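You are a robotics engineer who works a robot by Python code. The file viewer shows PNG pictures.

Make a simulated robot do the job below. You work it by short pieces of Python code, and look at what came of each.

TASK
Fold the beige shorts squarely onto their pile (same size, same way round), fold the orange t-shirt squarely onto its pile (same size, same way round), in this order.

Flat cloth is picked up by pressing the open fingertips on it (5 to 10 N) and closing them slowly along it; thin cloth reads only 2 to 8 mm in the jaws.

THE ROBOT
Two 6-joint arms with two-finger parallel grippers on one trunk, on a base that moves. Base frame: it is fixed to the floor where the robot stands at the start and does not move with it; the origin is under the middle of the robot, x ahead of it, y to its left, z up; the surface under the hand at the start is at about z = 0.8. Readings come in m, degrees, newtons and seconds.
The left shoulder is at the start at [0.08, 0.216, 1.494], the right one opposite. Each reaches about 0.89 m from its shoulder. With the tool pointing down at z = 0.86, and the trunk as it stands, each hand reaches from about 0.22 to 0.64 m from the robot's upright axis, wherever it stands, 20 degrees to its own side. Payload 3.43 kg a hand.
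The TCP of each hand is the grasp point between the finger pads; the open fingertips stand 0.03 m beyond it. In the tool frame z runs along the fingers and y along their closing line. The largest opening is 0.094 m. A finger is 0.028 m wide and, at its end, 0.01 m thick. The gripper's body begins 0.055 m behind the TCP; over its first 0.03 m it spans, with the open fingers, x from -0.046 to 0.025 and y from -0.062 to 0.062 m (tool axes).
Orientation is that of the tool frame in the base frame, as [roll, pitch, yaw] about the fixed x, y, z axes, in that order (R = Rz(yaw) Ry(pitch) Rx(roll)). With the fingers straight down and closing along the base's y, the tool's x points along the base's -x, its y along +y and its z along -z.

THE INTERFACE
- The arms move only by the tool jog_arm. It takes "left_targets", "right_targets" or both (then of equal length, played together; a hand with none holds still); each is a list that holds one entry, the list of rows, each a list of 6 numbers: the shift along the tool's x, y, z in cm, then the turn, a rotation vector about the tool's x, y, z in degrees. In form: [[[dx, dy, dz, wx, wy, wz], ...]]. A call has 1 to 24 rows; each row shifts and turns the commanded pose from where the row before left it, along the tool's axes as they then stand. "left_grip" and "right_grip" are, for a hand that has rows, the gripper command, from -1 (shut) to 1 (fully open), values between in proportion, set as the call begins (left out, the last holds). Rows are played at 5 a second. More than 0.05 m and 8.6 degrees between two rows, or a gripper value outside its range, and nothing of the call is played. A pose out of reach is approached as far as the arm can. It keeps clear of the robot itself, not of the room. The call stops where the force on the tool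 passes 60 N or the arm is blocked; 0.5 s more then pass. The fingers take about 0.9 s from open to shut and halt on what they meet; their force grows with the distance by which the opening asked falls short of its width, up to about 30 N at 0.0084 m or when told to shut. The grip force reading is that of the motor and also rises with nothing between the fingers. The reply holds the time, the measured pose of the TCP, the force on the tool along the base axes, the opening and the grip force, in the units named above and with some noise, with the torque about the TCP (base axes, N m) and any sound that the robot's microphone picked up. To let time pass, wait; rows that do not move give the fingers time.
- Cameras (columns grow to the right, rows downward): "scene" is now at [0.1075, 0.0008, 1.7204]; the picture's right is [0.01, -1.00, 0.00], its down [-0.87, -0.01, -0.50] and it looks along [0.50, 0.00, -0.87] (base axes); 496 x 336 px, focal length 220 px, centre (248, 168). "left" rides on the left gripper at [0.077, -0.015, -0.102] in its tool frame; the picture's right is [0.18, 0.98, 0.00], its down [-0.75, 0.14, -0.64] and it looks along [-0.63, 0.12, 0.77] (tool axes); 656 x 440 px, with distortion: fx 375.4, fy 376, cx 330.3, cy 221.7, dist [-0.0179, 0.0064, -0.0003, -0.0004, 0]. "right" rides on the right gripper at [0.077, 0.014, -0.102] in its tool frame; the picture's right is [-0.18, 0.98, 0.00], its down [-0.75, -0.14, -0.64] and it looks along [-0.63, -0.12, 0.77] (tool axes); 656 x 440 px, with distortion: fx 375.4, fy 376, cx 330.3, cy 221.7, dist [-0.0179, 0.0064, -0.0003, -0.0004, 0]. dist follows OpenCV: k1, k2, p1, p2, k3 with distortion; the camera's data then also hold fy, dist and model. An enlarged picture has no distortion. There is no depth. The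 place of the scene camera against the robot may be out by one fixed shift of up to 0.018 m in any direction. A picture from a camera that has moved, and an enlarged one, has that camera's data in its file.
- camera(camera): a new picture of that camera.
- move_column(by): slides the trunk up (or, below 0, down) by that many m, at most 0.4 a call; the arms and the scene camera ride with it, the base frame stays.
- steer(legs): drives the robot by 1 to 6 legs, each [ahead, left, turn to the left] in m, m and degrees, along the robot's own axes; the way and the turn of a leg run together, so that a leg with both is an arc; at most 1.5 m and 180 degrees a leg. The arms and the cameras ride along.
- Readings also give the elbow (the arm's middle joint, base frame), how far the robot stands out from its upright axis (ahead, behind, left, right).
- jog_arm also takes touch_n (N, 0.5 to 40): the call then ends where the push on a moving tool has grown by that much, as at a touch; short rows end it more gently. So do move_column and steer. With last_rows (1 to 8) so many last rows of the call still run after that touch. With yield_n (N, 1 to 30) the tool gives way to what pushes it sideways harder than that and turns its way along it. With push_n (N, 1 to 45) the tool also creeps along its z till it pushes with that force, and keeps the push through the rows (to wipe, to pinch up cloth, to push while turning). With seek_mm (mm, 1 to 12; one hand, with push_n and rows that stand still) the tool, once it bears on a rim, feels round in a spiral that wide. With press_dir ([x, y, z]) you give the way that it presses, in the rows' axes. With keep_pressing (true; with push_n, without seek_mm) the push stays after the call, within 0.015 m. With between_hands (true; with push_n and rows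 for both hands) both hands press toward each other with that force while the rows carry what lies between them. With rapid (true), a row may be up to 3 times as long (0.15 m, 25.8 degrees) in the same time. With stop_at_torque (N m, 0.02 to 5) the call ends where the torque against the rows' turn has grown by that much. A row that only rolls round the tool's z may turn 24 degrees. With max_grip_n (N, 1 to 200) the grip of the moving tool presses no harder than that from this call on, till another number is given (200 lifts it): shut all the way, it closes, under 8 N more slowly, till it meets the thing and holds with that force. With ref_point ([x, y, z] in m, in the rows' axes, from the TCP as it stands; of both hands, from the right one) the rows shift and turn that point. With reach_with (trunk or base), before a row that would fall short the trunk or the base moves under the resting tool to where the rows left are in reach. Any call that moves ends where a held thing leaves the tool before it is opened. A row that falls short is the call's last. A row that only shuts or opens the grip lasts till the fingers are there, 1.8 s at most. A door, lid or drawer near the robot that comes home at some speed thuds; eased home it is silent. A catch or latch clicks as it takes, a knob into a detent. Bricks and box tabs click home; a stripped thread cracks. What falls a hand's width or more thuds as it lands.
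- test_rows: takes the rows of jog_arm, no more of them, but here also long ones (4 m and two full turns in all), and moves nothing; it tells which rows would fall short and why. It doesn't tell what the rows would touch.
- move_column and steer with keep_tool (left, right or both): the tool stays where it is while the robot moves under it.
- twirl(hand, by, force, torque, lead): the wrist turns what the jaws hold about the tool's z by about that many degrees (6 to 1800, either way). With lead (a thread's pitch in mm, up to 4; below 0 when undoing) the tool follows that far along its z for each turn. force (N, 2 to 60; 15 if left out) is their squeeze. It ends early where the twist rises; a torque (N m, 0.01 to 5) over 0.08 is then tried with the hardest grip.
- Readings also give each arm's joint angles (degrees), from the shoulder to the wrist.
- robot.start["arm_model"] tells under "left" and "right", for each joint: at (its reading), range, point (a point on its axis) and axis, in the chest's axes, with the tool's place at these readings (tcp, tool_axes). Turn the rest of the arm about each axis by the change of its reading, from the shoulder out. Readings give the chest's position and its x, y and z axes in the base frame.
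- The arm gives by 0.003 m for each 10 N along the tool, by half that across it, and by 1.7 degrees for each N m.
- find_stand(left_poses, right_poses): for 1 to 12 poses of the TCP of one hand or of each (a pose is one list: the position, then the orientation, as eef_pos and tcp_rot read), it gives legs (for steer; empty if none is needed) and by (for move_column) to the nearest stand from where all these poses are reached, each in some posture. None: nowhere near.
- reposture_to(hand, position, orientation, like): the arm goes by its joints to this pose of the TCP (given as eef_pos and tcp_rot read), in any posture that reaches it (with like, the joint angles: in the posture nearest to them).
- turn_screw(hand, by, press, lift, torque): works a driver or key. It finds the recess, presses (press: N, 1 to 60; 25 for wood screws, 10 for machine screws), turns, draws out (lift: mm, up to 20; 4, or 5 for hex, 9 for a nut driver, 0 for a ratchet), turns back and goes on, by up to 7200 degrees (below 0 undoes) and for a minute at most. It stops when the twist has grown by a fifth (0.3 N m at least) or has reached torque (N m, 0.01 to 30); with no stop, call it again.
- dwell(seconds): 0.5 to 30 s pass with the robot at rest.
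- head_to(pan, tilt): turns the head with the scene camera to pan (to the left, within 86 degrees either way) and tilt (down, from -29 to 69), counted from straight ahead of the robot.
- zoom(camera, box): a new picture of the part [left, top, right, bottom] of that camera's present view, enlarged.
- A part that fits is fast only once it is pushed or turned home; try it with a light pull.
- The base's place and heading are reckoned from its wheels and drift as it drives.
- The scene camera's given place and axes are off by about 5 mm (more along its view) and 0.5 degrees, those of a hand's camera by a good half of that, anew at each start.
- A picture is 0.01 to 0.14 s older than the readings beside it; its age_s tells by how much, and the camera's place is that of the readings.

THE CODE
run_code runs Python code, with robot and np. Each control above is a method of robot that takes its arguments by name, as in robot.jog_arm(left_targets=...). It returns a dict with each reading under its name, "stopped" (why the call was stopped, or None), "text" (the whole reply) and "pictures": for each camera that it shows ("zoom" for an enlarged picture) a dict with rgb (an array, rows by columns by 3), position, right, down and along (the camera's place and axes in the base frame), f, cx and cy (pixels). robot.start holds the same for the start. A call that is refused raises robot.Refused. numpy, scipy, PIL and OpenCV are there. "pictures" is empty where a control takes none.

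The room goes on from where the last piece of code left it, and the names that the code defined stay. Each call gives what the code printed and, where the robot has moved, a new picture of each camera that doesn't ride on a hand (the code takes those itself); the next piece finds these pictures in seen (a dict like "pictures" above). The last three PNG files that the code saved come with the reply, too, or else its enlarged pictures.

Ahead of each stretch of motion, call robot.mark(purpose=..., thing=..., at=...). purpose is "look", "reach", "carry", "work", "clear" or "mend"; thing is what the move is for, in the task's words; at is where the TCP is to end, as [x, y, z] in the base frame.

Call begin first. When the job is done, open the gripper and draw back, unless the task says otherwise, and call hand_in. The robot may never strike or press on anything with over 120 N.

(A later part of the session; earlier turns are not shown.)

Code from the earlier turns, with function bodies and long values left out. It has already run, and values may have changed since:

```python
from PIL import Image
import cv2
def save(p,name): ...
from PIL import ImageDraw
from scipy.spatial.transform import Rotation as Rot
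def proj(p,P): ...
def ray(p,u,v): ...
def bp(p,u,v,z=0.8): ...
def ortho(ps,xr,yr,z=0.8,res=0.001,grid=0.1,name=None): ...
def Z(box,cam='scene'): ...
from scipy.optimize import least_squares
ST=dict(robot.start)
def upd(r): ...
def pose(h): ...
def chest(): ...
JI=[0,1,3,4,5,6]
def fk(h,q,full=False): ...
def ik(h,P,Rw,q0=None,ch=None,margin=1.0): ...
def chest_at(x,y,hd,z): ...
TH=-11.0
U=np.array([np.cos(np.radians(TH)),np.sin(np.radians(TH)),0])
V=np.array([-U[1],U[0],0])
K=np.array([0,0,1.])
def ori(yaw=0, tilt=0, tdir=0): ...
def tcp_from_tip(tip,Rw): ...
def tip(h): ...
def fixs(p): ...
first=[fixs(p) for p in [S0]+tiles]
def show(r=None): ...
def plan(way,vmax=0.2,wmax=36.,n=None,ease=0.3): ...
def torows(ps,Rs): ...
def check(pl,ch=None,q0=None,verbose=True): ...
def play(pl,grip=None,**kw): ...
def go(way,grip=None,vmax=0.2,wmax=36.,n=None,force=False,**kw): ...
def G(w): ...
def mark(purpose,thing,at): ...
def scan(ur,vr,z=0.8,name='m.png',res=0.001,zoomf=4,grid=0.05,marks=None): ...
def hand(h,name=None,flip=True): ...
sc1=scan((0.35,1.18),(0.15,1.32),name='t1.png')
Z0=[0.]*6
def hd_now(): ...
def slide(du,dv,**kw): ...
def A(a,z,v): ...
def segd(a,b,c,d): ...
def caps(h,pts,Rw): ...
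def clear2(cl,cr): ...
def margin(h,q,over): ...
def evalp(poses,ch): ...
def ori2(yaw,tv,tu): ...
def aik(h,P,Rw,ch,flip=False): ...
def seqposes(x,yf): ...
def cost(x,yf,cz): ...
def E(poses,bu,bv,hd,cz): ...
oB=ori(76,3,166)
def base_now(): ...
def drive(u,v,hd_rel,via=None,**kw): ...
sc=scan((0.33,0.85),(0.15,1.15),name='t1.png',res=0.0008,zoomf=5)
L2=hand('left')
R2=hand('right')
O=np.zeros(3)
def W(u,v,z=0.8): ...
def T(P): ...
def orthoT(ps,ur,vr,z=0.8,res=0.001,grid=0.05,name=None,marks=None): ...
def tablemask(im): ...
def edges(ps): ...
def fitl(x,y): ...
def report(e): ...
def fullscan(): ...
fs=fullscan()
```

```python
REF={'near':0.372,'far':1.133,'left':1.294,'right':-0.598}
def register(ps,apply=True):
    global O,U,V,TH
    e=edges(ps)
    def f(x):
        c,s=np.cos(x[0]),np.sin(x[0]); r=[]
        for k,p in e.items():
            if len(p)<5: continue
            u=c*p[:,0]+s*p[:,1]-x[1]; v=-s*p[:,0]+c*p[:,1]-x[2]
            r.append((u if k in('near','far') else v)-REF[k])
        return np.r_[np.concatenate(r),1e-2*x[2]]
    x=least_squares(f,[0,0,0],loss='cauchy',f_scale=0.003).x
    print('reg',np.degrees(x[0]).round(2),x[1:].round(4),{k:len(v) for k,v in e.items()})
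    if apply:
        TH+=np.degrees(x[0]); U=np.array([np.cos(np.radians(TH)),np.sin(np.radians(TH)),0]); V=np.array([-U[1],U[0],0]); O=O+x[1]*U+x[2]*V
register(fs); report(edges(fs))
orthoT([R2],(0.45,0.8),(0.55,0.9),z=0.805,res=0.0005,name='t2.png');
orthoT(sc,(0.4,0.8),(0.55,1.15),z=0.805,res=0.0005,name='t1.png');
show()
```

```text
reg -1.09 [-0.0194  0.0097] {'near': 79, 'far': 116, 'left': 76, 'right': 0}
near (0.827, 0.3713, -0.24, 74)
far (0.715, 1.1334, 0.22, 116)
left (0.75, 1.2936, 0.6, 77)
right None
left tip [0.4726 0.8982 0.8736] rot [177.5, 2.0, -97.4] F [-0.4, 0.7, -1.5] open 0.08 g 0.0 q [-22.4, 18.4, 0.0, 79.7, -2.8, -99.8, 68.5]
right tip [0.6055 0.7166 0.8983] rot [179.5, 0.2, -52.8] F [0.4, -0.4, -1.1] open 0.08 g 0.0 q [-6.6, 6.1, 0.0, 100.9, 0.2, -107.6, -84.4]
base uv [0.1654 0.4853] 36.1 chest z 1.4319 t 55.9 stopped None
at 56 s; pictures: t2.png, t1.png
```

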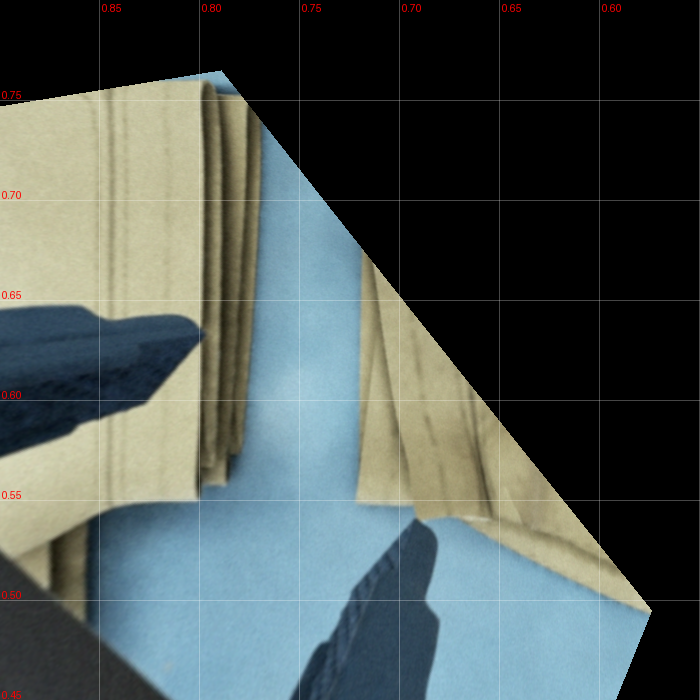

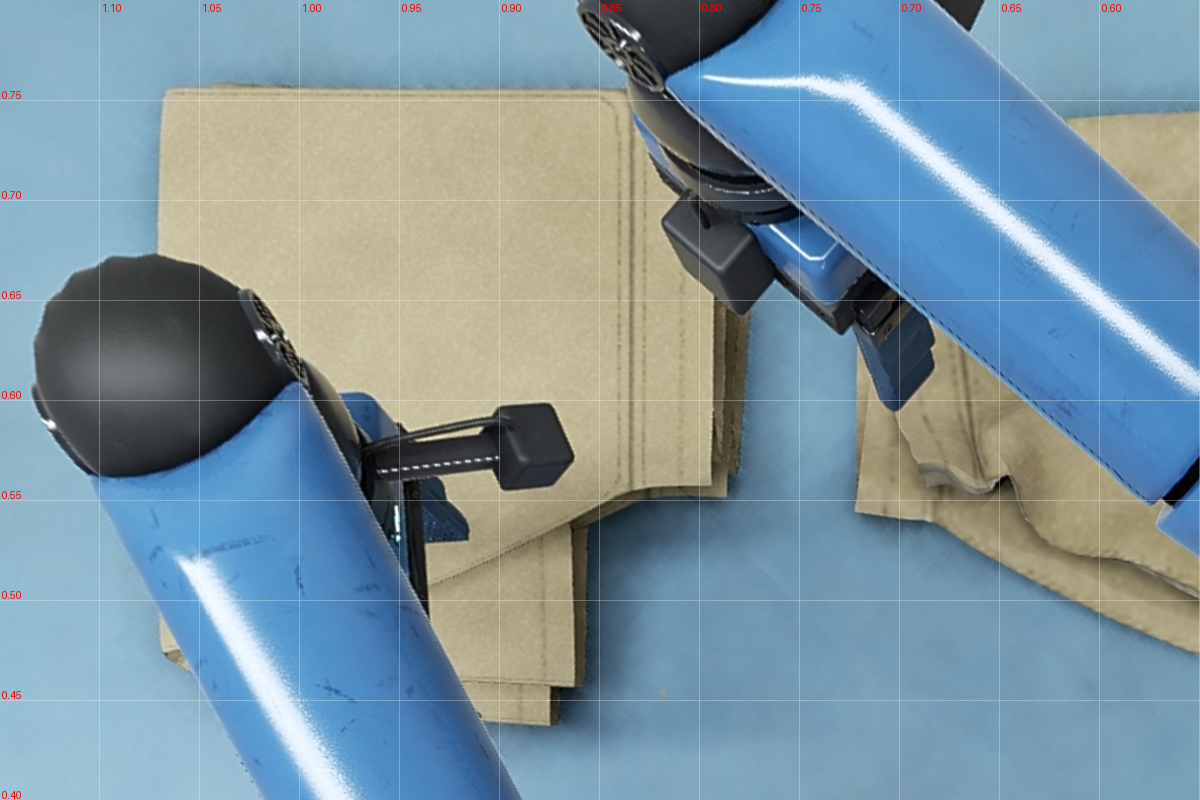

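```python
def check(pl,ch=None,q0=None,verbose=True):
    good=True; ch=ch or chest(); CS={}; n=len(next(iter(pl.values()))[0])
    for h in('left','right'):
        if h not in pl:
            p,o=pose(h); CS[h]=[caps(h,aik(h,p,o,ch)[2],o)]*n; continue
        ps,Rs=pl[h]; q=np.array(ST[h+'_joint angles']) if q0 is None else q0[h]; E_=[];Q=[];EL=[]; CS[h]=[]; low=9
        for i in range(len(ps)):
            q,e,pts=ik(h,ps[i],Rs[i],q,ch,margin=0.2); E_.append(e);Q.append(q);EL.append(pts[3][2])
            cp=caps(h,np.array([pts[1],pts[3],pts[5],ps[i]]),Rs[i]); CS[h].append(cp)
            M=Rs[i].as_matrix()
            for a in([0.11,0,-0.114],[0.09,0,-0.095],[0.025,0.062,-0.055],[0.025,-0.062,-0.055],[-0.046,0.062,-0.055],[-0.046,-0.062,-0.055]):
                w=ps[i]+M@a
                if T(w)[0]>0.35: low=min(low,w[2])
        Q=np.array(Q)
        if verbose: print(h,'n',len(E_)-1,'err %.4f@%d'%(max(E_),np.argmax(E_)),'elb z %.2f'%min(EL),'body z %.3f'%low,'qmin',Q.min(0).round(0)[JI],'qmax',Q.max(0).round(0)[JI],'dq',np.abs(np.diff(Q,axis=0)).max().round(0))
        if max(E_)>0.004 or low<0.808: good=False
    cc=[clear2(a,b) for a,b in zip(CS['left'],CS['right'])]
    if verbose: print('arm clearance %.3f@%d'%(min(cc),np.argmin(cc)))
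    if min(cc)<0.0: good=False
    return good
TN=17
oN=ori2(0,0,TN); oF=ori2(180,0,0)
mark('reach','beige shorts',W(0.58,0.662,0.84))
go({'left':[(W(0.51,0.78,0.88),ori2(45,0,10)),(W(0.58,0.663,0.85),oN)],'right':[(W(0.68,0.68,0.885),ori2(162,0,0)),(W(0.716,0.663,0.85),oF)]},grip={'left':G(0.056),'right':G(0.056)},vmax=0.18,wmax=40); show()
L2=hand('left','a.png'); R2=hand('right','b.png')
orthoT([R2,L2],(0.48,0.8),(0.5,0.82),z=0.806,res=0.0005,name='t2.png',marks=[T(tip('left')),T(tip('right'))]);
```

```text
left n 14 err 0.0000@7 elb z 1.08 body z 0.924 qmin [ -51.   10.   78.   -3. -100.    3.] qmax [-22.  18.  92.   2. -76.  68.] dq 5.0
right n 14 err 0.0000@0 elb z 1.08 body z 0.935 qmin [  -7.    6.   86.   -0. -108. -142.] qmax [ 10.  11. 101.   0. -97. -84.] dq 5.0
arm clearance 0.037@14
left tip [0.5802 0.6631 0.8496] rot [-180.0, 16.9, 168.1] F [-0.6, -0.4, 0.5] open 0.056 g 0.0 q [-51.3, 15.4, 0.0, 78.0, -1.0, -76.6, 3.3]
right tip [0.7165 0.6633 0.8496] rot [179.9, 0.1, -12.2] F [0.6, 0.4, -0.4] open 0.056 g 0.0 q [9.9, 11.1, 0.0, 85.8, 0.0, -97.0, -141.5]
base uv [0.1654 0.4854] 36.1 chest z 1.4319 t 59.3 stopped None
at 59 s; pictures: scene, a.png, b.png, t2.png
```

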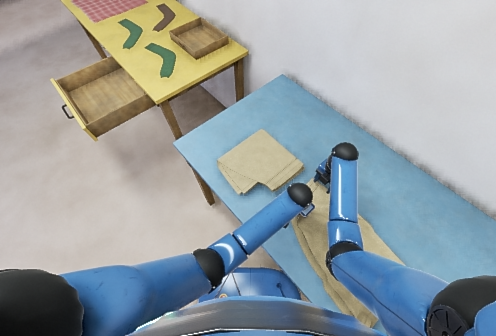

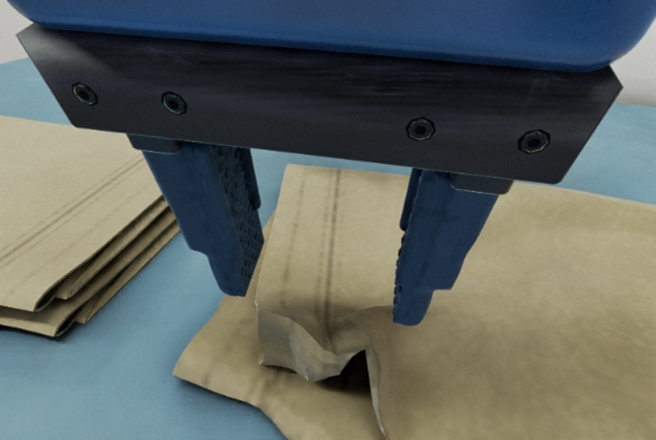

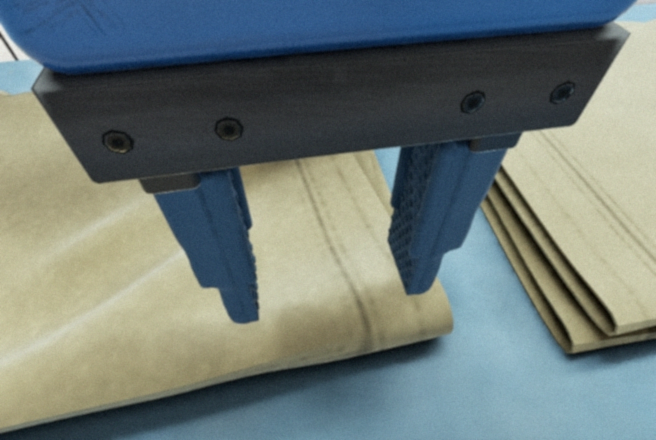

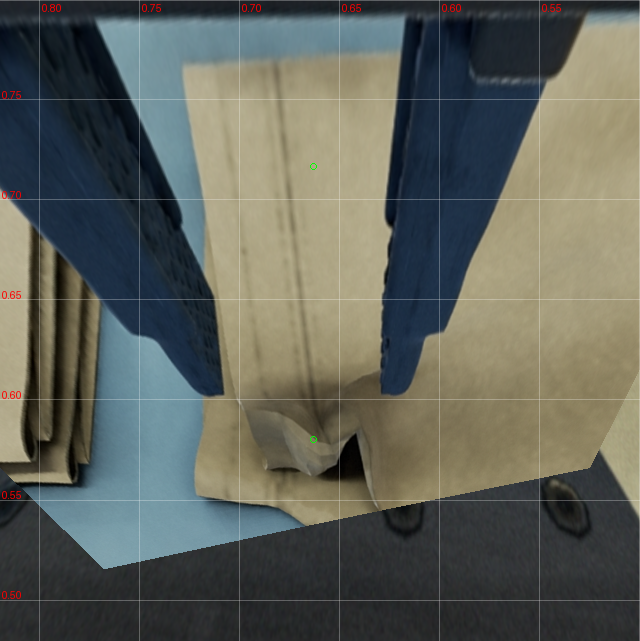

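```python
go({'left':[(W(0.590,0.656,0.814),oN)],'right':[(W(0.715,0.656,0.811),oF)]},grip={'left':G(0.064),'right':G(0.064)},vmax=0.08)
r=upd(robot.jog_arm(left_targets=[[Z0]*5],right_targets=[[Z0]*5],push_n=8)); show()
if min(ST['left_ft_force'][2],ST['right_ft_force'][2])>4:
    for w in (0.048,0.032,0.0):
        r=upd(robot.jog_arm(left_targets=[[[0,-0.38,0,0,0,0]]*2],right_targets=[[[0,0.38,0,0,0,0]]*2],left_grip=G(w),right_grip=G(w),push_n=8))
    show()
L2=hand('left','a.png'); R2=hand('right','b.png')
```

```text
left n 4 err 0.0000@1 elb z 1.09 body z 0.888 qmin [-52.  15.  68.  -1. -77.   3.] qmax [-51.  18.  78.  -1. -69.   4.] dq 4.0
right n 4 err 0.0000@3 elb z 1.08 body z 0.896 qmin [  10.   10.   80.   -0.  -97. -142.] qmax [  11.   11.   86.    0.  -90. -142.] dq 3.0
arm clearance 0.031@4
left tip [0.5914 0.6561 0.8085] rot [-180.0, 16.9, 167.6] F [-1.6, 0.5, 3.0] open 0.064 g 0.0 q [-51.9, 18.6, 0.0, 65.9, -1.0, -67.7, 3.7]
right tip [0.715  0.6558 0.8058] rot [-179.8, 0.0, -12.3] F [0.0, -0.2, 6.7] open 0.064 g 0.0 q [10.6, 10.5, 0.0, 78.6, 0.2, -89.0, -142.2]
base uv [0.1653 0.4854] 36.1 chest z 1.432 t 62.1 stopped None
at 62 s; pictures: scene, a.png, b.png
```

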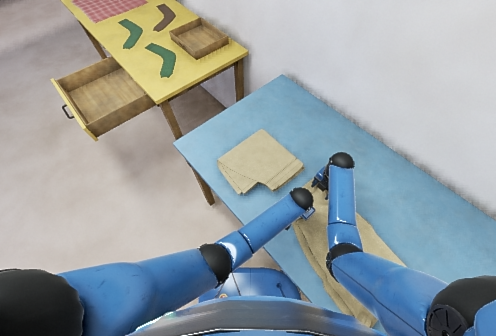

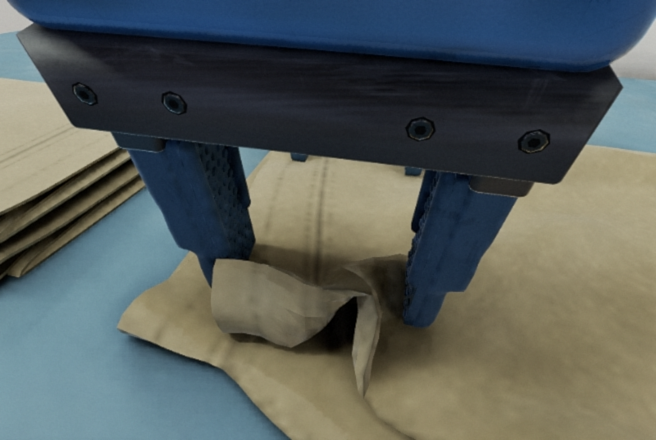

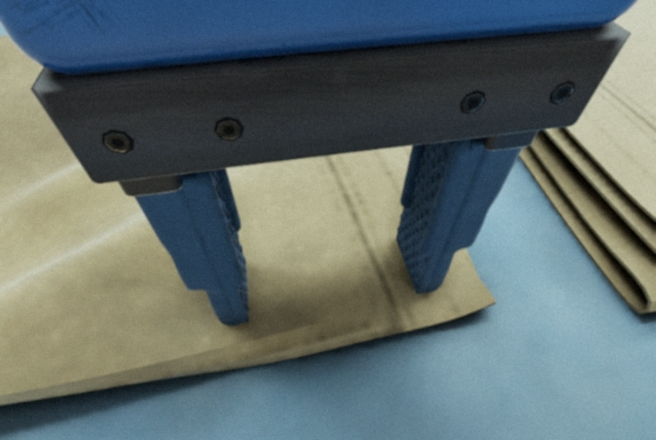

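```python
r=upd(robot.jog_arm(left_targets=[[Z0]*2],right_targets=[[Z0]*2],push_n=8)); print(ST['left_ft_force'],ST['right_ft_force'])
for w in (0.048,0.032,0.0):
    r=upd(robot.jog_arm(left_targets=[[[0,-0.38,0,0,0,0]]*2],right_targets=[[[0,0.38,0,0,0,0]]*2],left_grip=G(w),right_grip=G(w),push_n=8))
show()
L2=hand('left','a.png'); R2=hand('right','b.png')
```

```text
[-2.5, 2.1, 5.7] [1.2, -1.3, 6.8]
left tip [0.5936 0.6336 0.8087] rot [179.7, 17.3, 167.6] F [-1.0, 2.4, 9.1] open 0.0088 g 26.2 q [-54.8, 19.4, 0.0, 64.6, -2.3, -66.9, 6.9]
right tip [0.714  0.6338 0.8061] rot [-179.7, -0.5, -12.1] F [-0.5, 0.4, 11.7] open 0.01 g 30.0 q [13.0, 8.0, 0.0, 81.8, 0.0, -89.3, -144.8]
base uv [0.1653 0.4854] 36.1 chest z 1.432 t 66.1 stopped None
at 66 s; pictures: scene, a.png, b.png
```

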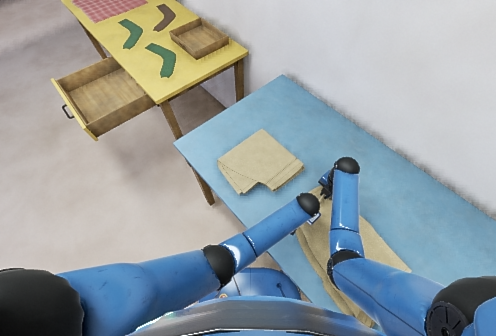

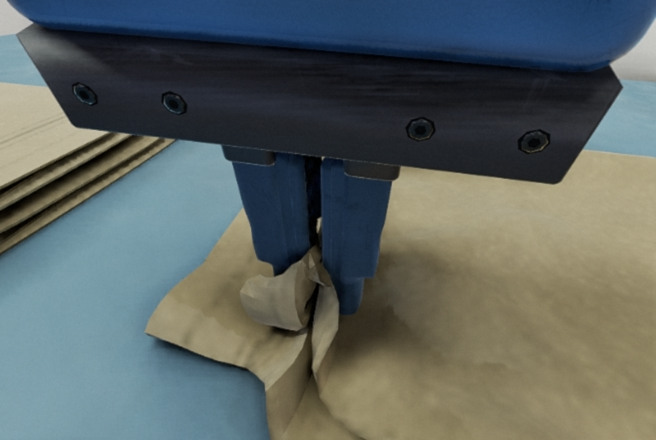

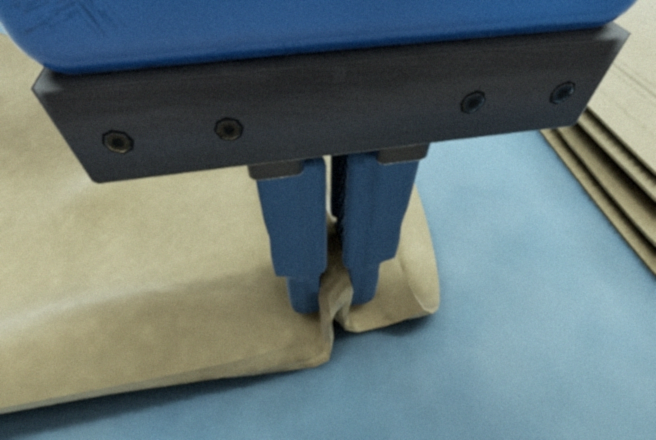

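```python
uN,uF=0.5935,0.714
def both(lst,dzN=0,du=0):
    return {'left':[(W(uN+du,v,z+0.0026+dzN),ori2(0,tv,TN)) for v,z,tv in lst],'right':[(W(uF+du,v,z),ori2(180,tv,0)) for v,z,tv in lst]}
mark('carry','beige shorts',W(uN,0.87,0.87))
go(both([(0.636,0.88,8),(0.65,0.98,28)]),vmax=0.16); show()
L2=hand('left','a.png'); R2=hand('right','b.png'); save(Z([270,150,430,320]),'z1.png')
```

```text
left n 7 err 0.0000@1 elb z 1.10 body z 0.882 qmin [-65.  19.  65. -31. -98.   5.] qmax [-55.  23.  86.  -2. -67.   9.] dq 6.0
right n 7 err 0.0000@0 elb z 1.07 body z 0.890 qmin [  13.    4.   82.    0. -104. -148.] qmax [  25.    8.  113.   27.  -89. -145.] dq 7.0
arm clearance 0.001@6
left tip [0.5943 0.6343 0.8534] rot [174.9, 17.0, 166.5] F [1.2, 0.1, 0.8] open 0.0085 g 25.1 q [-57.0, 18.6, 0.0, 74.0, -7.5, -76.5, 8.9]
right tip [0.7145 0.635  0.8718] rot [-172.8, 0.5, -12.2] F [-2.4, 0.2, -2.2] open 0.008 g 24.6 q [16.5, 5.9, 0.0, 96.1, 6.4, -98.6, -147.0]
base uv [0.1654 0.4853] 36.1 chest z 1.4318 t 67.3 stopped None
at 68 s; pictures: scene, a.png, b.png, z1.png
```

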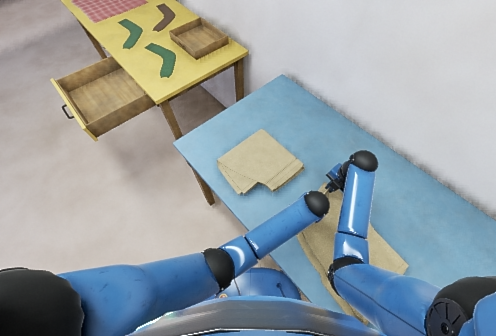

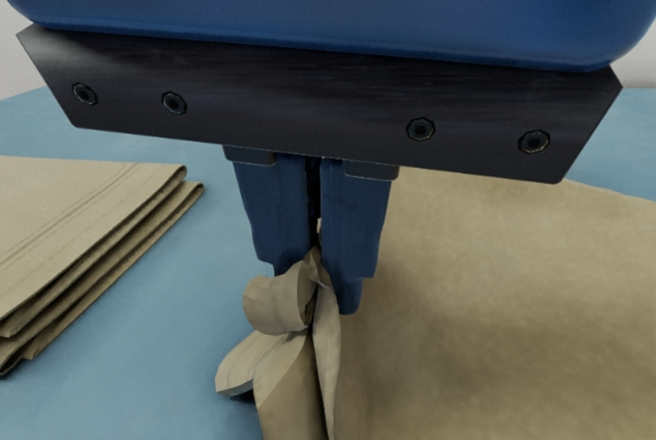

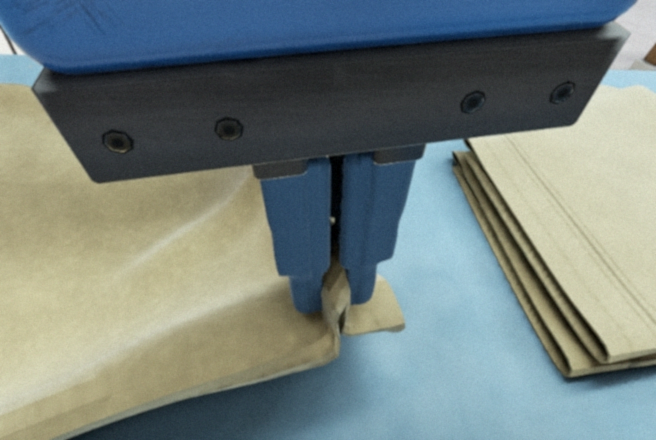

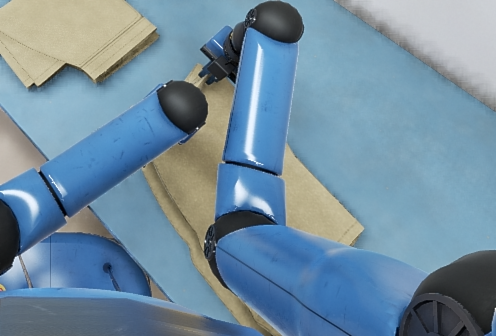

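```python
print(ST['text'])
```

```text
clock: 67.3
left_eef_pos: [0.6879, 0.5087, 0.882]
left_tcp_rot: [174.9, 17.0, 166.5]
left_ft_force: [1.2, 0.1, 0.8]
left_torque: [-0.17, -0.21, -0.09]
left_opening: 0.0085
left_gripper_force: 25.1
left_joint angles: [-57.0, 18.6, 0.0, 74.0, -7.5, -76.5, 8.9]
left_elbow: [0.328, 0.619, 1.1]
left hand out of reach, approached as far as the arm can: row 3 (row 3: the arm would meet the robot's body; short by 0.022 m and 2.0 degrees)
right_eef_pos: [0.8142, 0.4811, 0.9016]
right_tcp_rot: [-172.8, 0.5, -12.2]
right_ft_force: [-2.4, 0.2, -2.2]
right_torque: [-0.11, 0.13, 0.0]
right_opening: 0.008
right_gripper_force: 24.6
right_joint angles: [16.5, 5.9, 0.0, 96.1, 6.4, -98.6, -147.0]
right_elbow: [0.511, 0.349, 1.075]
left joints allow a turn about the tool's z of: [180.0, -160.0]
right joints allow a turn about the tool's z of: [320.0, -20.0]
trunk travel left (down, up): [-0.763, 0.077]
robot x, y, heading: [0.2464, 0.4534, 36.1]
stands out: [0.53, 0.39, 0.38, 0.41]
chest position: [0.2495, 0.451, 1.4318]
chest axes: [[0.8081, 0.5891, 0.0], [-0.5891, 0.8081, 0.0001], [0.0001, 0.0, 1.0]]
head pan, tilt: [0.5, 60.2]
at 68 s; pictures: none, as the robot has not moved
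```

```python
def trows(pl):
    rows={h:torows(*v) for h,v in pl.items()}
    n=len(next(iter(rows.values())))
    if n>24:
        idx=np.linspace(0,n,25).round().astype(int); rows={h:torows(v[0][idx],v[1][idx]) for h,v in pl.items()}
    r=robot.test_rows(**{h+'_targets':[r] for h,r in rows.items()}); return r['text']
def play(pl,grip=None,**kw):
    rows={h:torows(*v) for h,v in pl.items()}; n=len(next(iter(rows.values())))
    k=int(np.ceil(n/24)); b=np.linspace(0,n,k+1).round().astype(int)
    for i in range(k):
        a={h+'_targets':[r[b[i]:b[i+1]]] for h,r in rows.items()}
        if grip and i==0:
            for h,g in grip.items(): a[h+'_grip']=float(g)
        r=upd(robot.jog_arm(**a,**kw))
        bad=[l for l in r['text'].split('\n') if 'reach' in l or 'short' in l or 'sound' in l or 'left the' in l]
        if bad: print('!!',bad)
        if r['stopped']: print('STOPPED',r['stopped']); break
        if any('reach' in l for l in bad): break
    return r
slide(0,-0.12,keep_tool='both'); show()
pl=plan(both([(0.638,0.90,10),(0.65,1.0,28),(0.68,1.13,50),(0.72,1.235,62)]),vmax=0.16); check(pl); print(trows(pl))
```

```text
left tip [0.592  0.6375 0.8533] rot [174.9, 17.0, 166.6] F [1.5, -1.5, 1.4] open 0.0085 g 25.3 q [-42.2, 18.0, 0.0, 74.8, -3.1, -75.4, -6.3]
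right tip [0.7129 0.6388 0.8715] rot [-172.8, 0.4, -12.1] F [-2.3, 0.3, -1.8] open 0.008 g 24.5 q [3.8, 18.0, 0.0, 79.7, 5.4, -92.9, -134.9]
base uv [0.165  0.3656] 36.2 chest z 1.4319 t 70.9 stopped None
left n 14 err 0.0000@2 elb z 1.10 body z 0.922 qmin [ -56.   18.   75.  -62. -102.  -38.] qmax [-42.  31. 105.  -3. -75.  -5.] dq 6.0
right n 14 err 0.0000@0 elb z 1.09 body z 0.948 qmin [   4.   14.   80.    5. -100. -136.] qmax [  15.   24.  118.   47.  -93. -120.] dq 6.0
arm clearance 0.036@5
every row is in reach
at 71 s; pictures: scene
```

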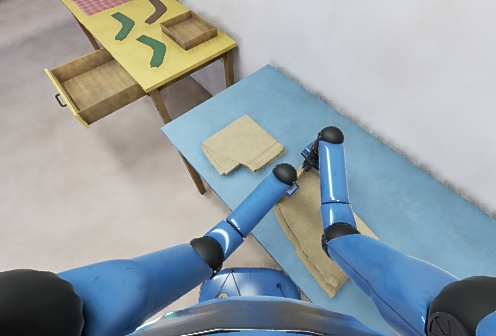

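```python
sc=scan((0.33,0.85),(0.15,1.15),name='t1.png',res=0.0008,zoomf=5)
pl=plan(both([(0.638,0.90,10),(0.65,1.0,28),(0.68,1.13,50),(0.72,1.235,62)],dzN=0.006),vmax=0.16)
play(pl); show()
save(Z([240,80,400,240]),'z1.png'); R2=hand('right','b.png')
```

```text
left tip [0.594  0.7196 1.2428] rot [117.0, 7.7, 153.1] F [-0.4, -0.8, -2.1] open 0.008 g 23.6 q [-54.1, 32.0, 0.0, 104.4, -62.5, -100.9, -38.1]
right tip [0.7143 0.7196 1.2346] rot [-118.1, 0.1, -12.0] F [0.9, 0.6, -1.4] open 0.008 g 23.9 q [13.5, 24.2, 0.0, 118.3, 46.7, -94.0, -120.1]
base uv [0.1651 0.3656] 36.2 chest z 1.4319 t 74.8 stopped None
at 76 s; pictures: scene, t1.png, z1.png, b.png
```

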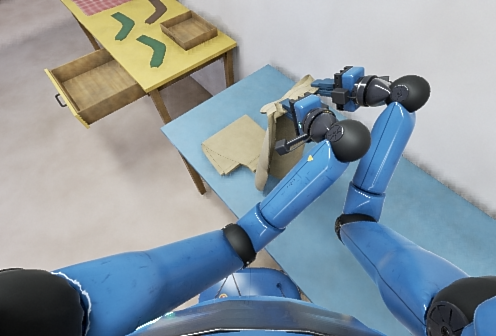

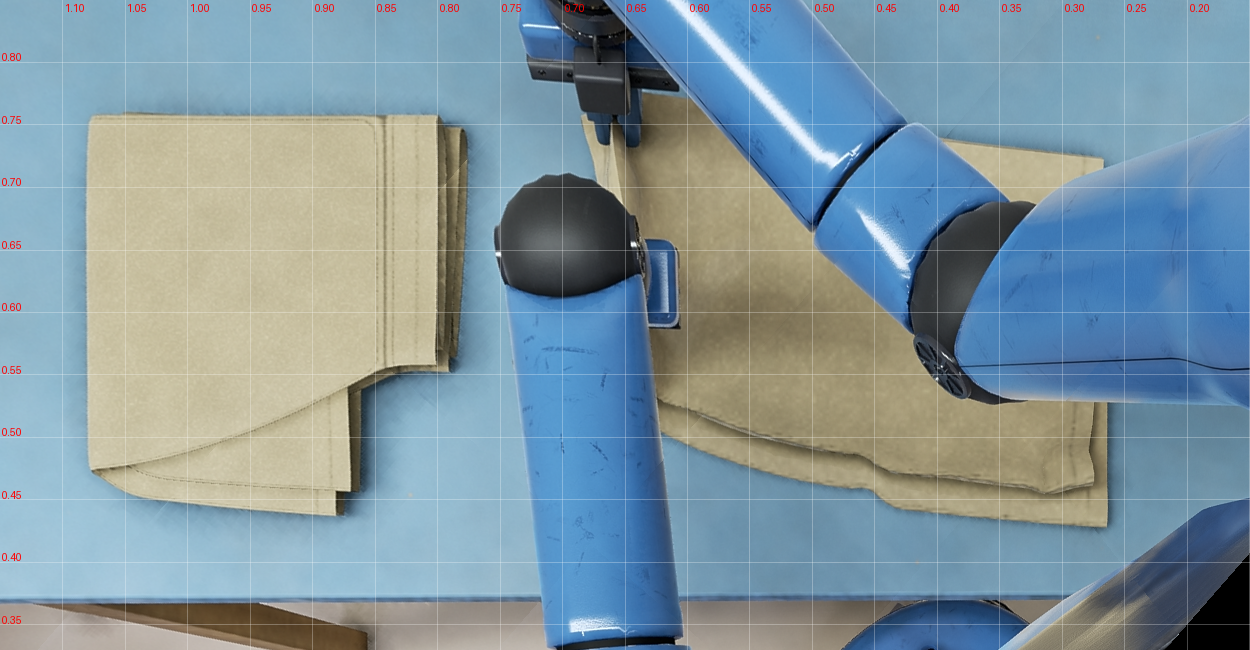

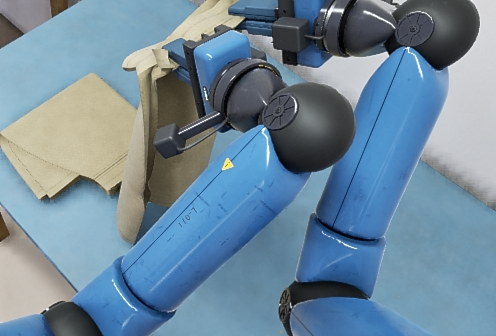

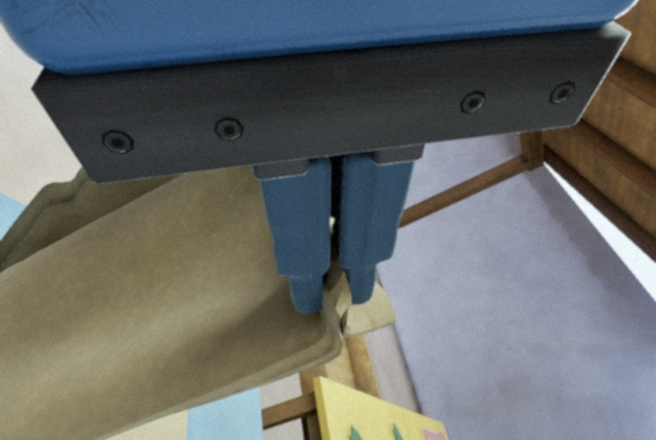

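```python
z1=fixs(Z([240,110,340,200])); 
im=cv2.resize(z1['rgb'],None,fx=2,fy=2,interpolation=cv2.INTER_CUBIC); save(im,'z1.png')
S=fixs(robot.camera(camera='scene')['pictures']['scene'])
for z in(0.84,0.87,0.9): print(z,T(bp(S,262,190,z)).round(3),T(bp(S,276,181,z)).round(3))
L2=hand('left','a.png')
sc=scan((0.4,0.9),(0.5,1.0),z=0.86,name='t1.png',res=0.0006,zoomf=6)
```

```text
0.84 [0.512 0.697 0.84 ] [0.584 0.688 0.84 ]
0.87 [0.502 0.688 0.87 ] [0.571 0.68  0.87 ]
0.9 [0.491 0.679 0.9  ] [0.558 0.672 0.9  ]
at 82 s; pictures: z1.png, a.png, t1.png
```

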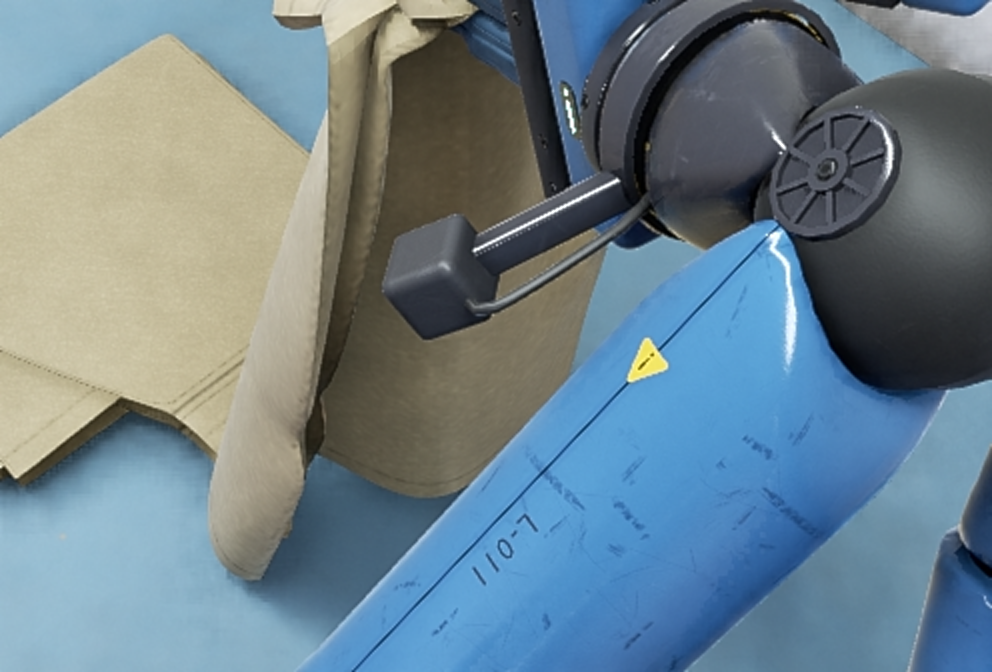

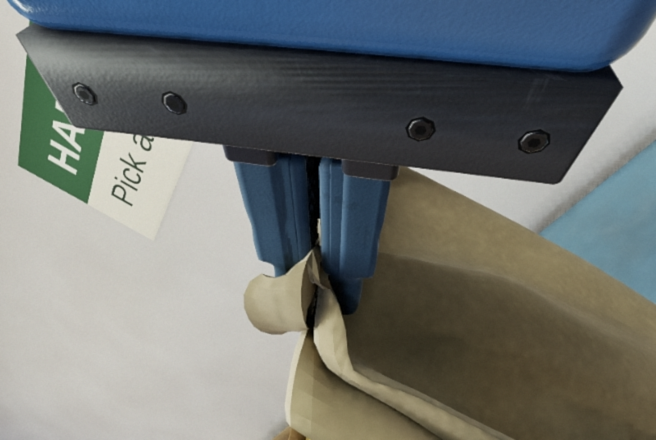

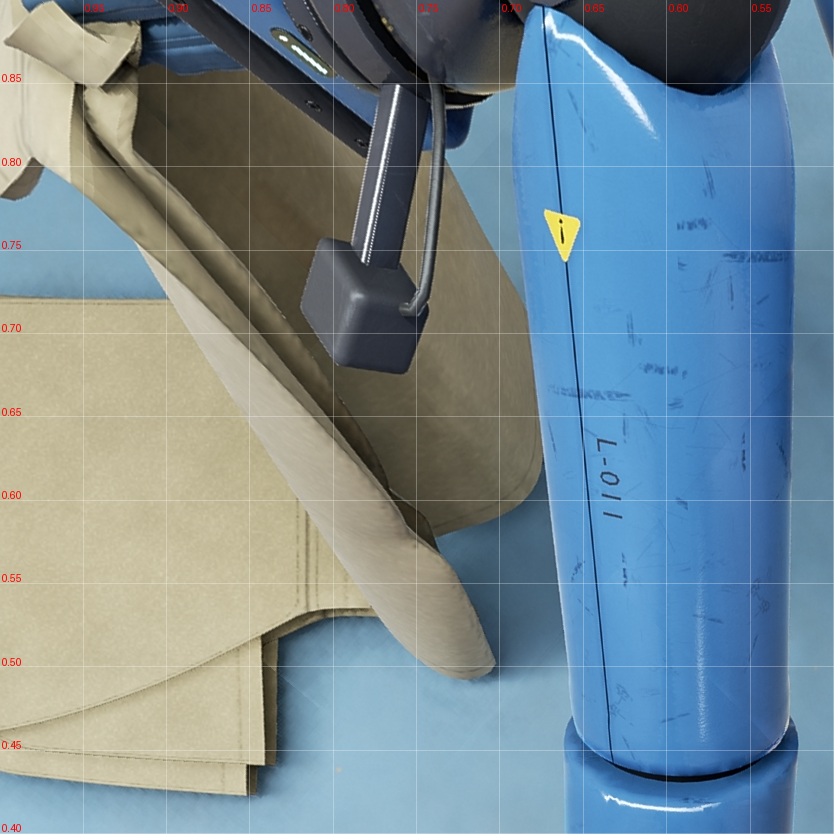

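```python
U0=0.742; VH=0.864; ZP=0.818; SG=0.385; XN,XF=0.142,0.021
def laypose(phi,bx,bs,tv,lift=0.0,cut=0.0,dv=0.0,du=0.0):
    f=np.radians(phi); n=np.array([np.sin(f),np.cos(f)]); d=np.array([np.cos(f),-np.sin(f)]); b=np.array([bx,bs]); out={}
    # rigid turn of the hands: about v by phi, then yaw with the bend line
    Rv=Rot.from_rotvec(np.cross(-K,U)*np.radians(-phi)); Rz=Rot.from_euler('z',phi,degrees=True)
    for h,x,yaw,tu in(('left',XN,0,TN),('right',XF,180,0)):
        g=np.array([x,SG])-b; hh=g@n; p=b+(g@d)*d+cut*n
        out[h]=(W(U0-p[0]+du,VH+p[1]+dv,ZP+hh+lift),Rz*Rv*ori2(yaw,tv,tu))
    return out
for a in((-13,0.317,0,60),(-8,0.317,0.05,55),(0,0.317,0.1,50),(0,0.317,0.2,50)):
    o=laypose(*a); print(a,[(T(t).round(3),(np.array([U,V,K])@r.as_matrix()[:,2]).round(2)) for t,r in o.values()])
def margin(h,q,over):
    return min(107-abs(q[0]),(q[0]+56+max(0,q[1]-20)*0.2)*2,q[1]+66,124-q[1],147-q[3],q[3]-20,164-abs(q[4]),115-abs(q[5]),172-abs(q[6]),100 if over<0 else -over*1000)
res=[]
for bu in(0.10,0.135,0.165):
 for bv in(0.40,0.44,0.48,0.52,0.56):
  for hd in(38,43,48):
   for t0 in(55,68):
    b=W(bu,bv); ch=chest_at(b[0],b[1],TH+hd,1.432)
    ps=[laypose(-13,0.317,0,t0,lift=0.03),laypose(0,0.317,0.1,55,cut=0.02),laypose(0,0.317,0.2,55,cut=0.02),{'left':(W(0.6,0.90,0.845),ori2(0,35,TN)),'right':(W(0.72,0.90,0.845),ori2(180,35,0))}]
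    mm,cc,_=evalp(ps,ch); res.append(tuple(float(a) for a in(round(min(mm,cc*500),1),round(mm,1),round(cc,3),bu,bv,hd,t0)))
res.sort(reverse=True)
for x in res[:12]: print(x)
E(ps,0.165,0.48,48,1.432)
```

```text
(-13, 0.317, 0, 60) [(array([0.507, 0.845, 1.232]), array([ 0.57,  0.72, -0.4 ])), (array([0.622, 0.819, 1.26 ]), array([ 0.3 ,  0.82, -0.49]))]
(-8, 0.317, 0.05, 55) [(array([0.55 , 0.896, 1.174]), array([ 0.47,  0.72, -0.5 ])), (array([0.669, 0.88 , 1.191]), array([ 0.19,  0.8 , -0.57]))]
(0, 0.317, 0.1, 50) [(array([0.6  , 0.964, 1.103]), array([ 0.29,  0.73, -0.61])), (array([0.721, 0.964, 1.103]), array([-0.  ,  0.77, -0.64]))]
(0, 0.317, 0.2, 50) [(array([0.6  , 1.064, 1.003]), array([ 0.29,  0.73, -0.61])), (array([0.721, 1.064, 1.003]), array([-0.  ,  0.77, -0.64]))]
(4.5, 4.5, 0.053, 0.165, 0.52, 38.0, 68.0)
(4.4, 4.4, 0.045, 0.1, 0.52, 48.0, 55.0)
(4.2, 4.2, 0.051, 0.135, 0.52, 43.0, 55.0)
(3.9, 3.9, 0.053, 0.165, 0.48, 48.0, 55.0)
(3.7, 3.7, 0.053, 0.165, 0.52, 38.0, 55.0)
(2.9, 2.9, 0.053, 0.165, 0.48, 48.0, 68.0)
(2.8, 2.8, 0.045, 0.135, 0.56, 38.0, 55.0)
(2.3, 2.3, 0.053, 0.165, 0.52, 43.0, 55.0)
(2.0, 2.0, 0.047, 0.135, 0.52, 48.0, 55.0)
(1.9, 1.9, 0.051, 0.135, 0.52, 43.0, 68.0)
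(1.1, 1.1, 0.039, 0.1, 0.56, 43.0, 55.0)
(-0.4, -0.4, 0.053, 0.165, 0.52, 43.0, 68.0)
margin 2.9 clear 0.053
    ('left', [-52.0, 12.0, 134.0, -55.0, -88.0, -42.0], 1.09)
    ('right', [-3.0, 15.0, 144.0, 19.0, -92.0, -111.0], 1.09)
    0.054
    ('left', [-34.0, 25.0, 92.0, -44.0, -80.0, -30.0], 1.12)
    ('right', [-1.0, 31.0, 83.0, 35.0, -71.0, -129.0], 1.14)
    0.054
    ('left', [-23.0, 28.0, 70.0, -44.0, -59.0, -23.0], 1.13)
    ('right', [-7.0, 48.0, 35.0, 44.0, -42.0, -147.0], 1.22)
    0.054
    ('left', [-37.0, 22.0, 59.0, -34.0, -60.0, -4.0], 1.11)
    ('right', [1.0, 27.0, 54.0, 28.0, -57.0, -143.0], 1.13)
    0.053
at 82 s; pictures: none, as the robot has not moved
```

```python
def ways(ps): return {h:[p[h] for p in ps] for h in ps[0]}
pl=plan(ways([laypose(-13,0.317,0,60,lift=0.03,dv=-0.125)]),vmax=0.10,wmax=20); ok=check(pl); t=trows(pl); print(t)
if ok and 'every row' in t:
    play(pl); slide(0,0.115); show()
    z1=fixs(Z([230,110,350,230])); save(cv2.resize(z1['rgb'],None,fx=2,fy=2,interpolation=cv2.INTER_CUBIC),'z1.png')
    R2=hand('right','b.png'); L2=hand('left','a.png')
```

```text
left n 8 err 0.0000@7 elb z 1.09 body z 1.223 qmin [ -54.   16.  104.  -62. -101.  -44.] qmax [-51.  32. 137. -49. -96. -38.] dq 5.0
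right n 8 err 0.0000@5 elb z 1.11 body z 1.220 qmin [  -4.   20.  118.   15. -105. -120.] qmax [  14.   24.  145.   47.  -94. -109.] dq 5.0
arm clearance 0.051@4
every row is in reach
left tip [0.5054 0.8348 1.2624] rot [115.4, 21.1, 139.2] F [-0.9, 0.0, 0.2] open 0.008 g 24.6 q [-51.3, 15.6, 0.0, 136.8, -48.7, -96.1, -44.5]
right tip [0.6195 0.8075 1.2908] rot [-120.1, -13.1, -25.3] F [1.9, 1.2, -2.5] open 0.008 g 24.0 q [-4.6, 20.8, 0.0, 145.3, 14.8, -105.8, -109.1]
base uv [0.1678 0.4771] 36.2 chest z 1.4319 t 86.9 stopped None
at 89 s; pictures: scene, z1.png, b.png, a.png
```

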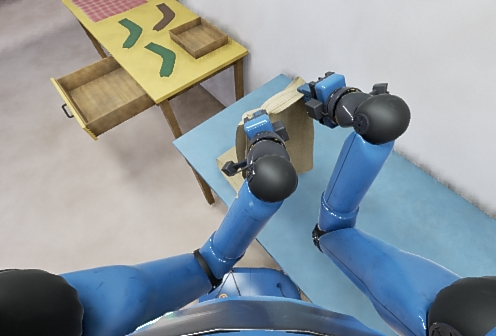

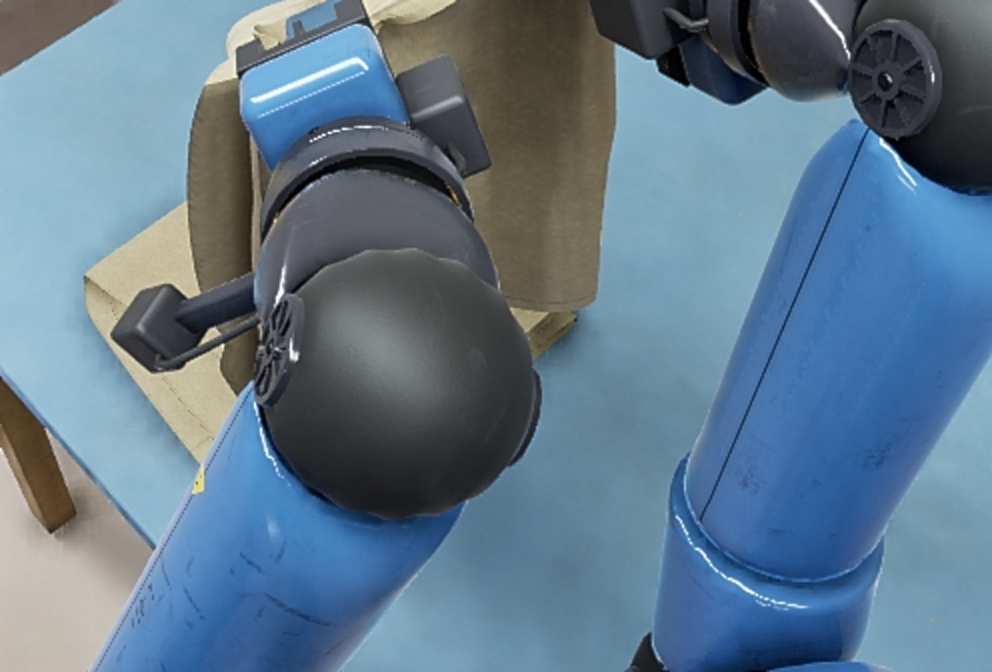

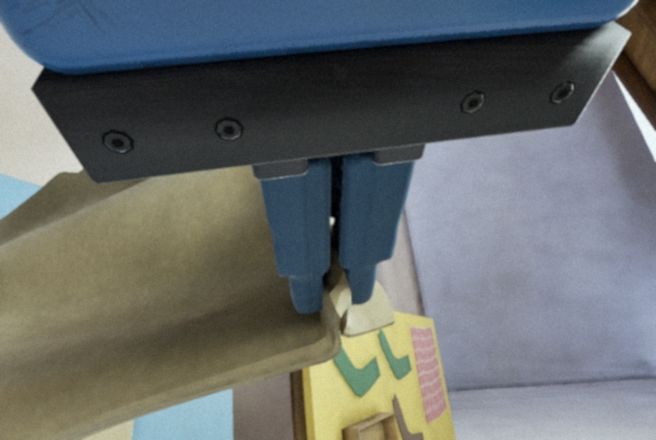

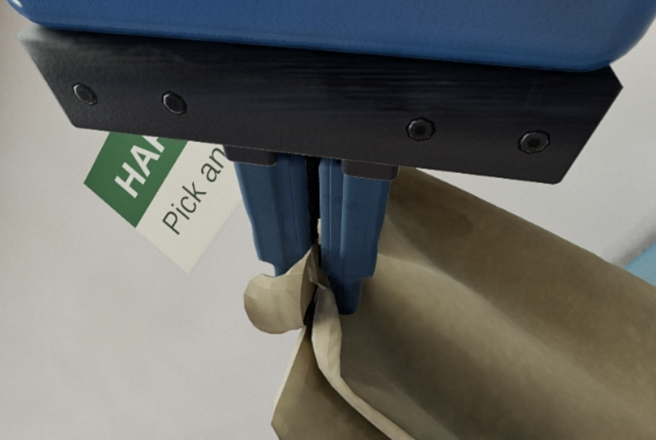

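```python
for z in(0.88,0.90,0.92): 
    P=bp(z1,597/2,300/2,z); print('inner',T(P).round(3),np.linalg.norm(P-tip('right')).round(3), 'mid',T(bp(z1,512/2,308/2,z)).round(3))
for z in(0.85,0.9,0.95,1.0): print('outer bulge',T(bp(z1,220/2,368/2,z)).round(3),T(bp(z1,240/2,392/2,z)).round(3))
print(T(z1['position']))
fs=fullscan(); register(fs,apply=False)
save(Z([225,120,285,200]),'z1.png')
```

```text
inner [0.721 0.76  0.88 ] 0.426 mid [0.669 0.796 0.88 ]
inner [0.709 0.755 0.9  ] 0.404 mid [0.658 0.79  0.9  ]
inner [0.696 0.75  0.92 ] 0.383 mid [0.646 0.784 0.92 ]
outer bulge [0.485 0.912 0.85 ] [0.483 0.887 0.85 ]
outer bulge [0.469 0.891 0.9  ] [0.467 0.867 0.9  ]
outer bulge [0.453 0.869 0.95 ] [0.452 0.848 0.95 ]
outer bulge [0.437 0.848 1.   ] [0.436 0.828 1.   ]
[0.22815165 0.57046439 1.6585876 ]
reg 0.35 [ 0.0015 -0.0034] {'near': 73, 'far': 53, 'left': 77, 'right': 0}
at 93 s; pictures: z1.png
```

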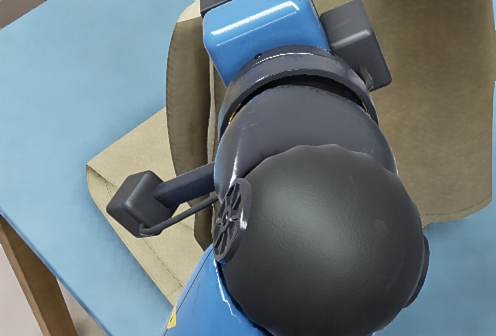

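```python
register(fs)
ps=[laypose(-12,0.317,0.005,60,cut=0.0,dv=-0.008),laypose(-8,0.317,0.05,58,cut=0.012,dv=-0.008),laypose(-3,0.317,0.10,55,cut=0.018,dv=-0.008),laypose(0,0.317,0.15,52,cut=0.02,dv=-0.008)]
pl=plan(ways(ps),vmax=0.11,wmax=20); ok=check(pl); t=trows(pl); print(t)
if ok and 'every row' in t:
    play(pl); show()
    sc=scan((0.35,0.85),(0.7,1.2),z=0.82,name='t1.png',res=0.0006,zoomf=6)
    R2=hand('right','b.png'); L2=hand('left','a.png')
```

```text
reg 0.35 [ 0.0015 -0.0034] {'near': 73, 'far': 53, 'left': 77, 'right': 0}
left n 18 err 0.0000@7 elb z 1.08 body z 1.050 qmin [-51.  12.  85. -49. -96. -44.] qmax [-29.  25. 137. -40. -73. -29.] dq 4.0
right n 18 err 0.0000@18 elb z 1.09 body z 1.056 qmin [  -5.   14.   68.   15. -106. -132.] qmax [  -2.   36.  145.   33.  -62. -109.] dq 6.0
arm clearance 0.053@0
every row is in reach
left tip [0.5998 1.0254 1.0536] rot [126.4, 10.6, 154.7] F [-1.0, -0.6, -0.3] open 0.008 g 23.7 q [-28.8, 24.8, 0.0, 85.0, -40.4, -72.6, -28.3]
right tip [0.7216 1.0254 1.0526] rot [-127.8, -0.3, -11.9] F [-1.4, 1.4, -0.6] open 0.0077 g 23.3 q [-4.7, 35.6, 0.0, 67.9, 32.5, -61.9, -131.8]
base uv [0.1693 0.4792] 36.2 chest z 1.4319 t 97.5 stopped None
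at 98 s; pictures: scene, t1.png, b.png, a.png
```

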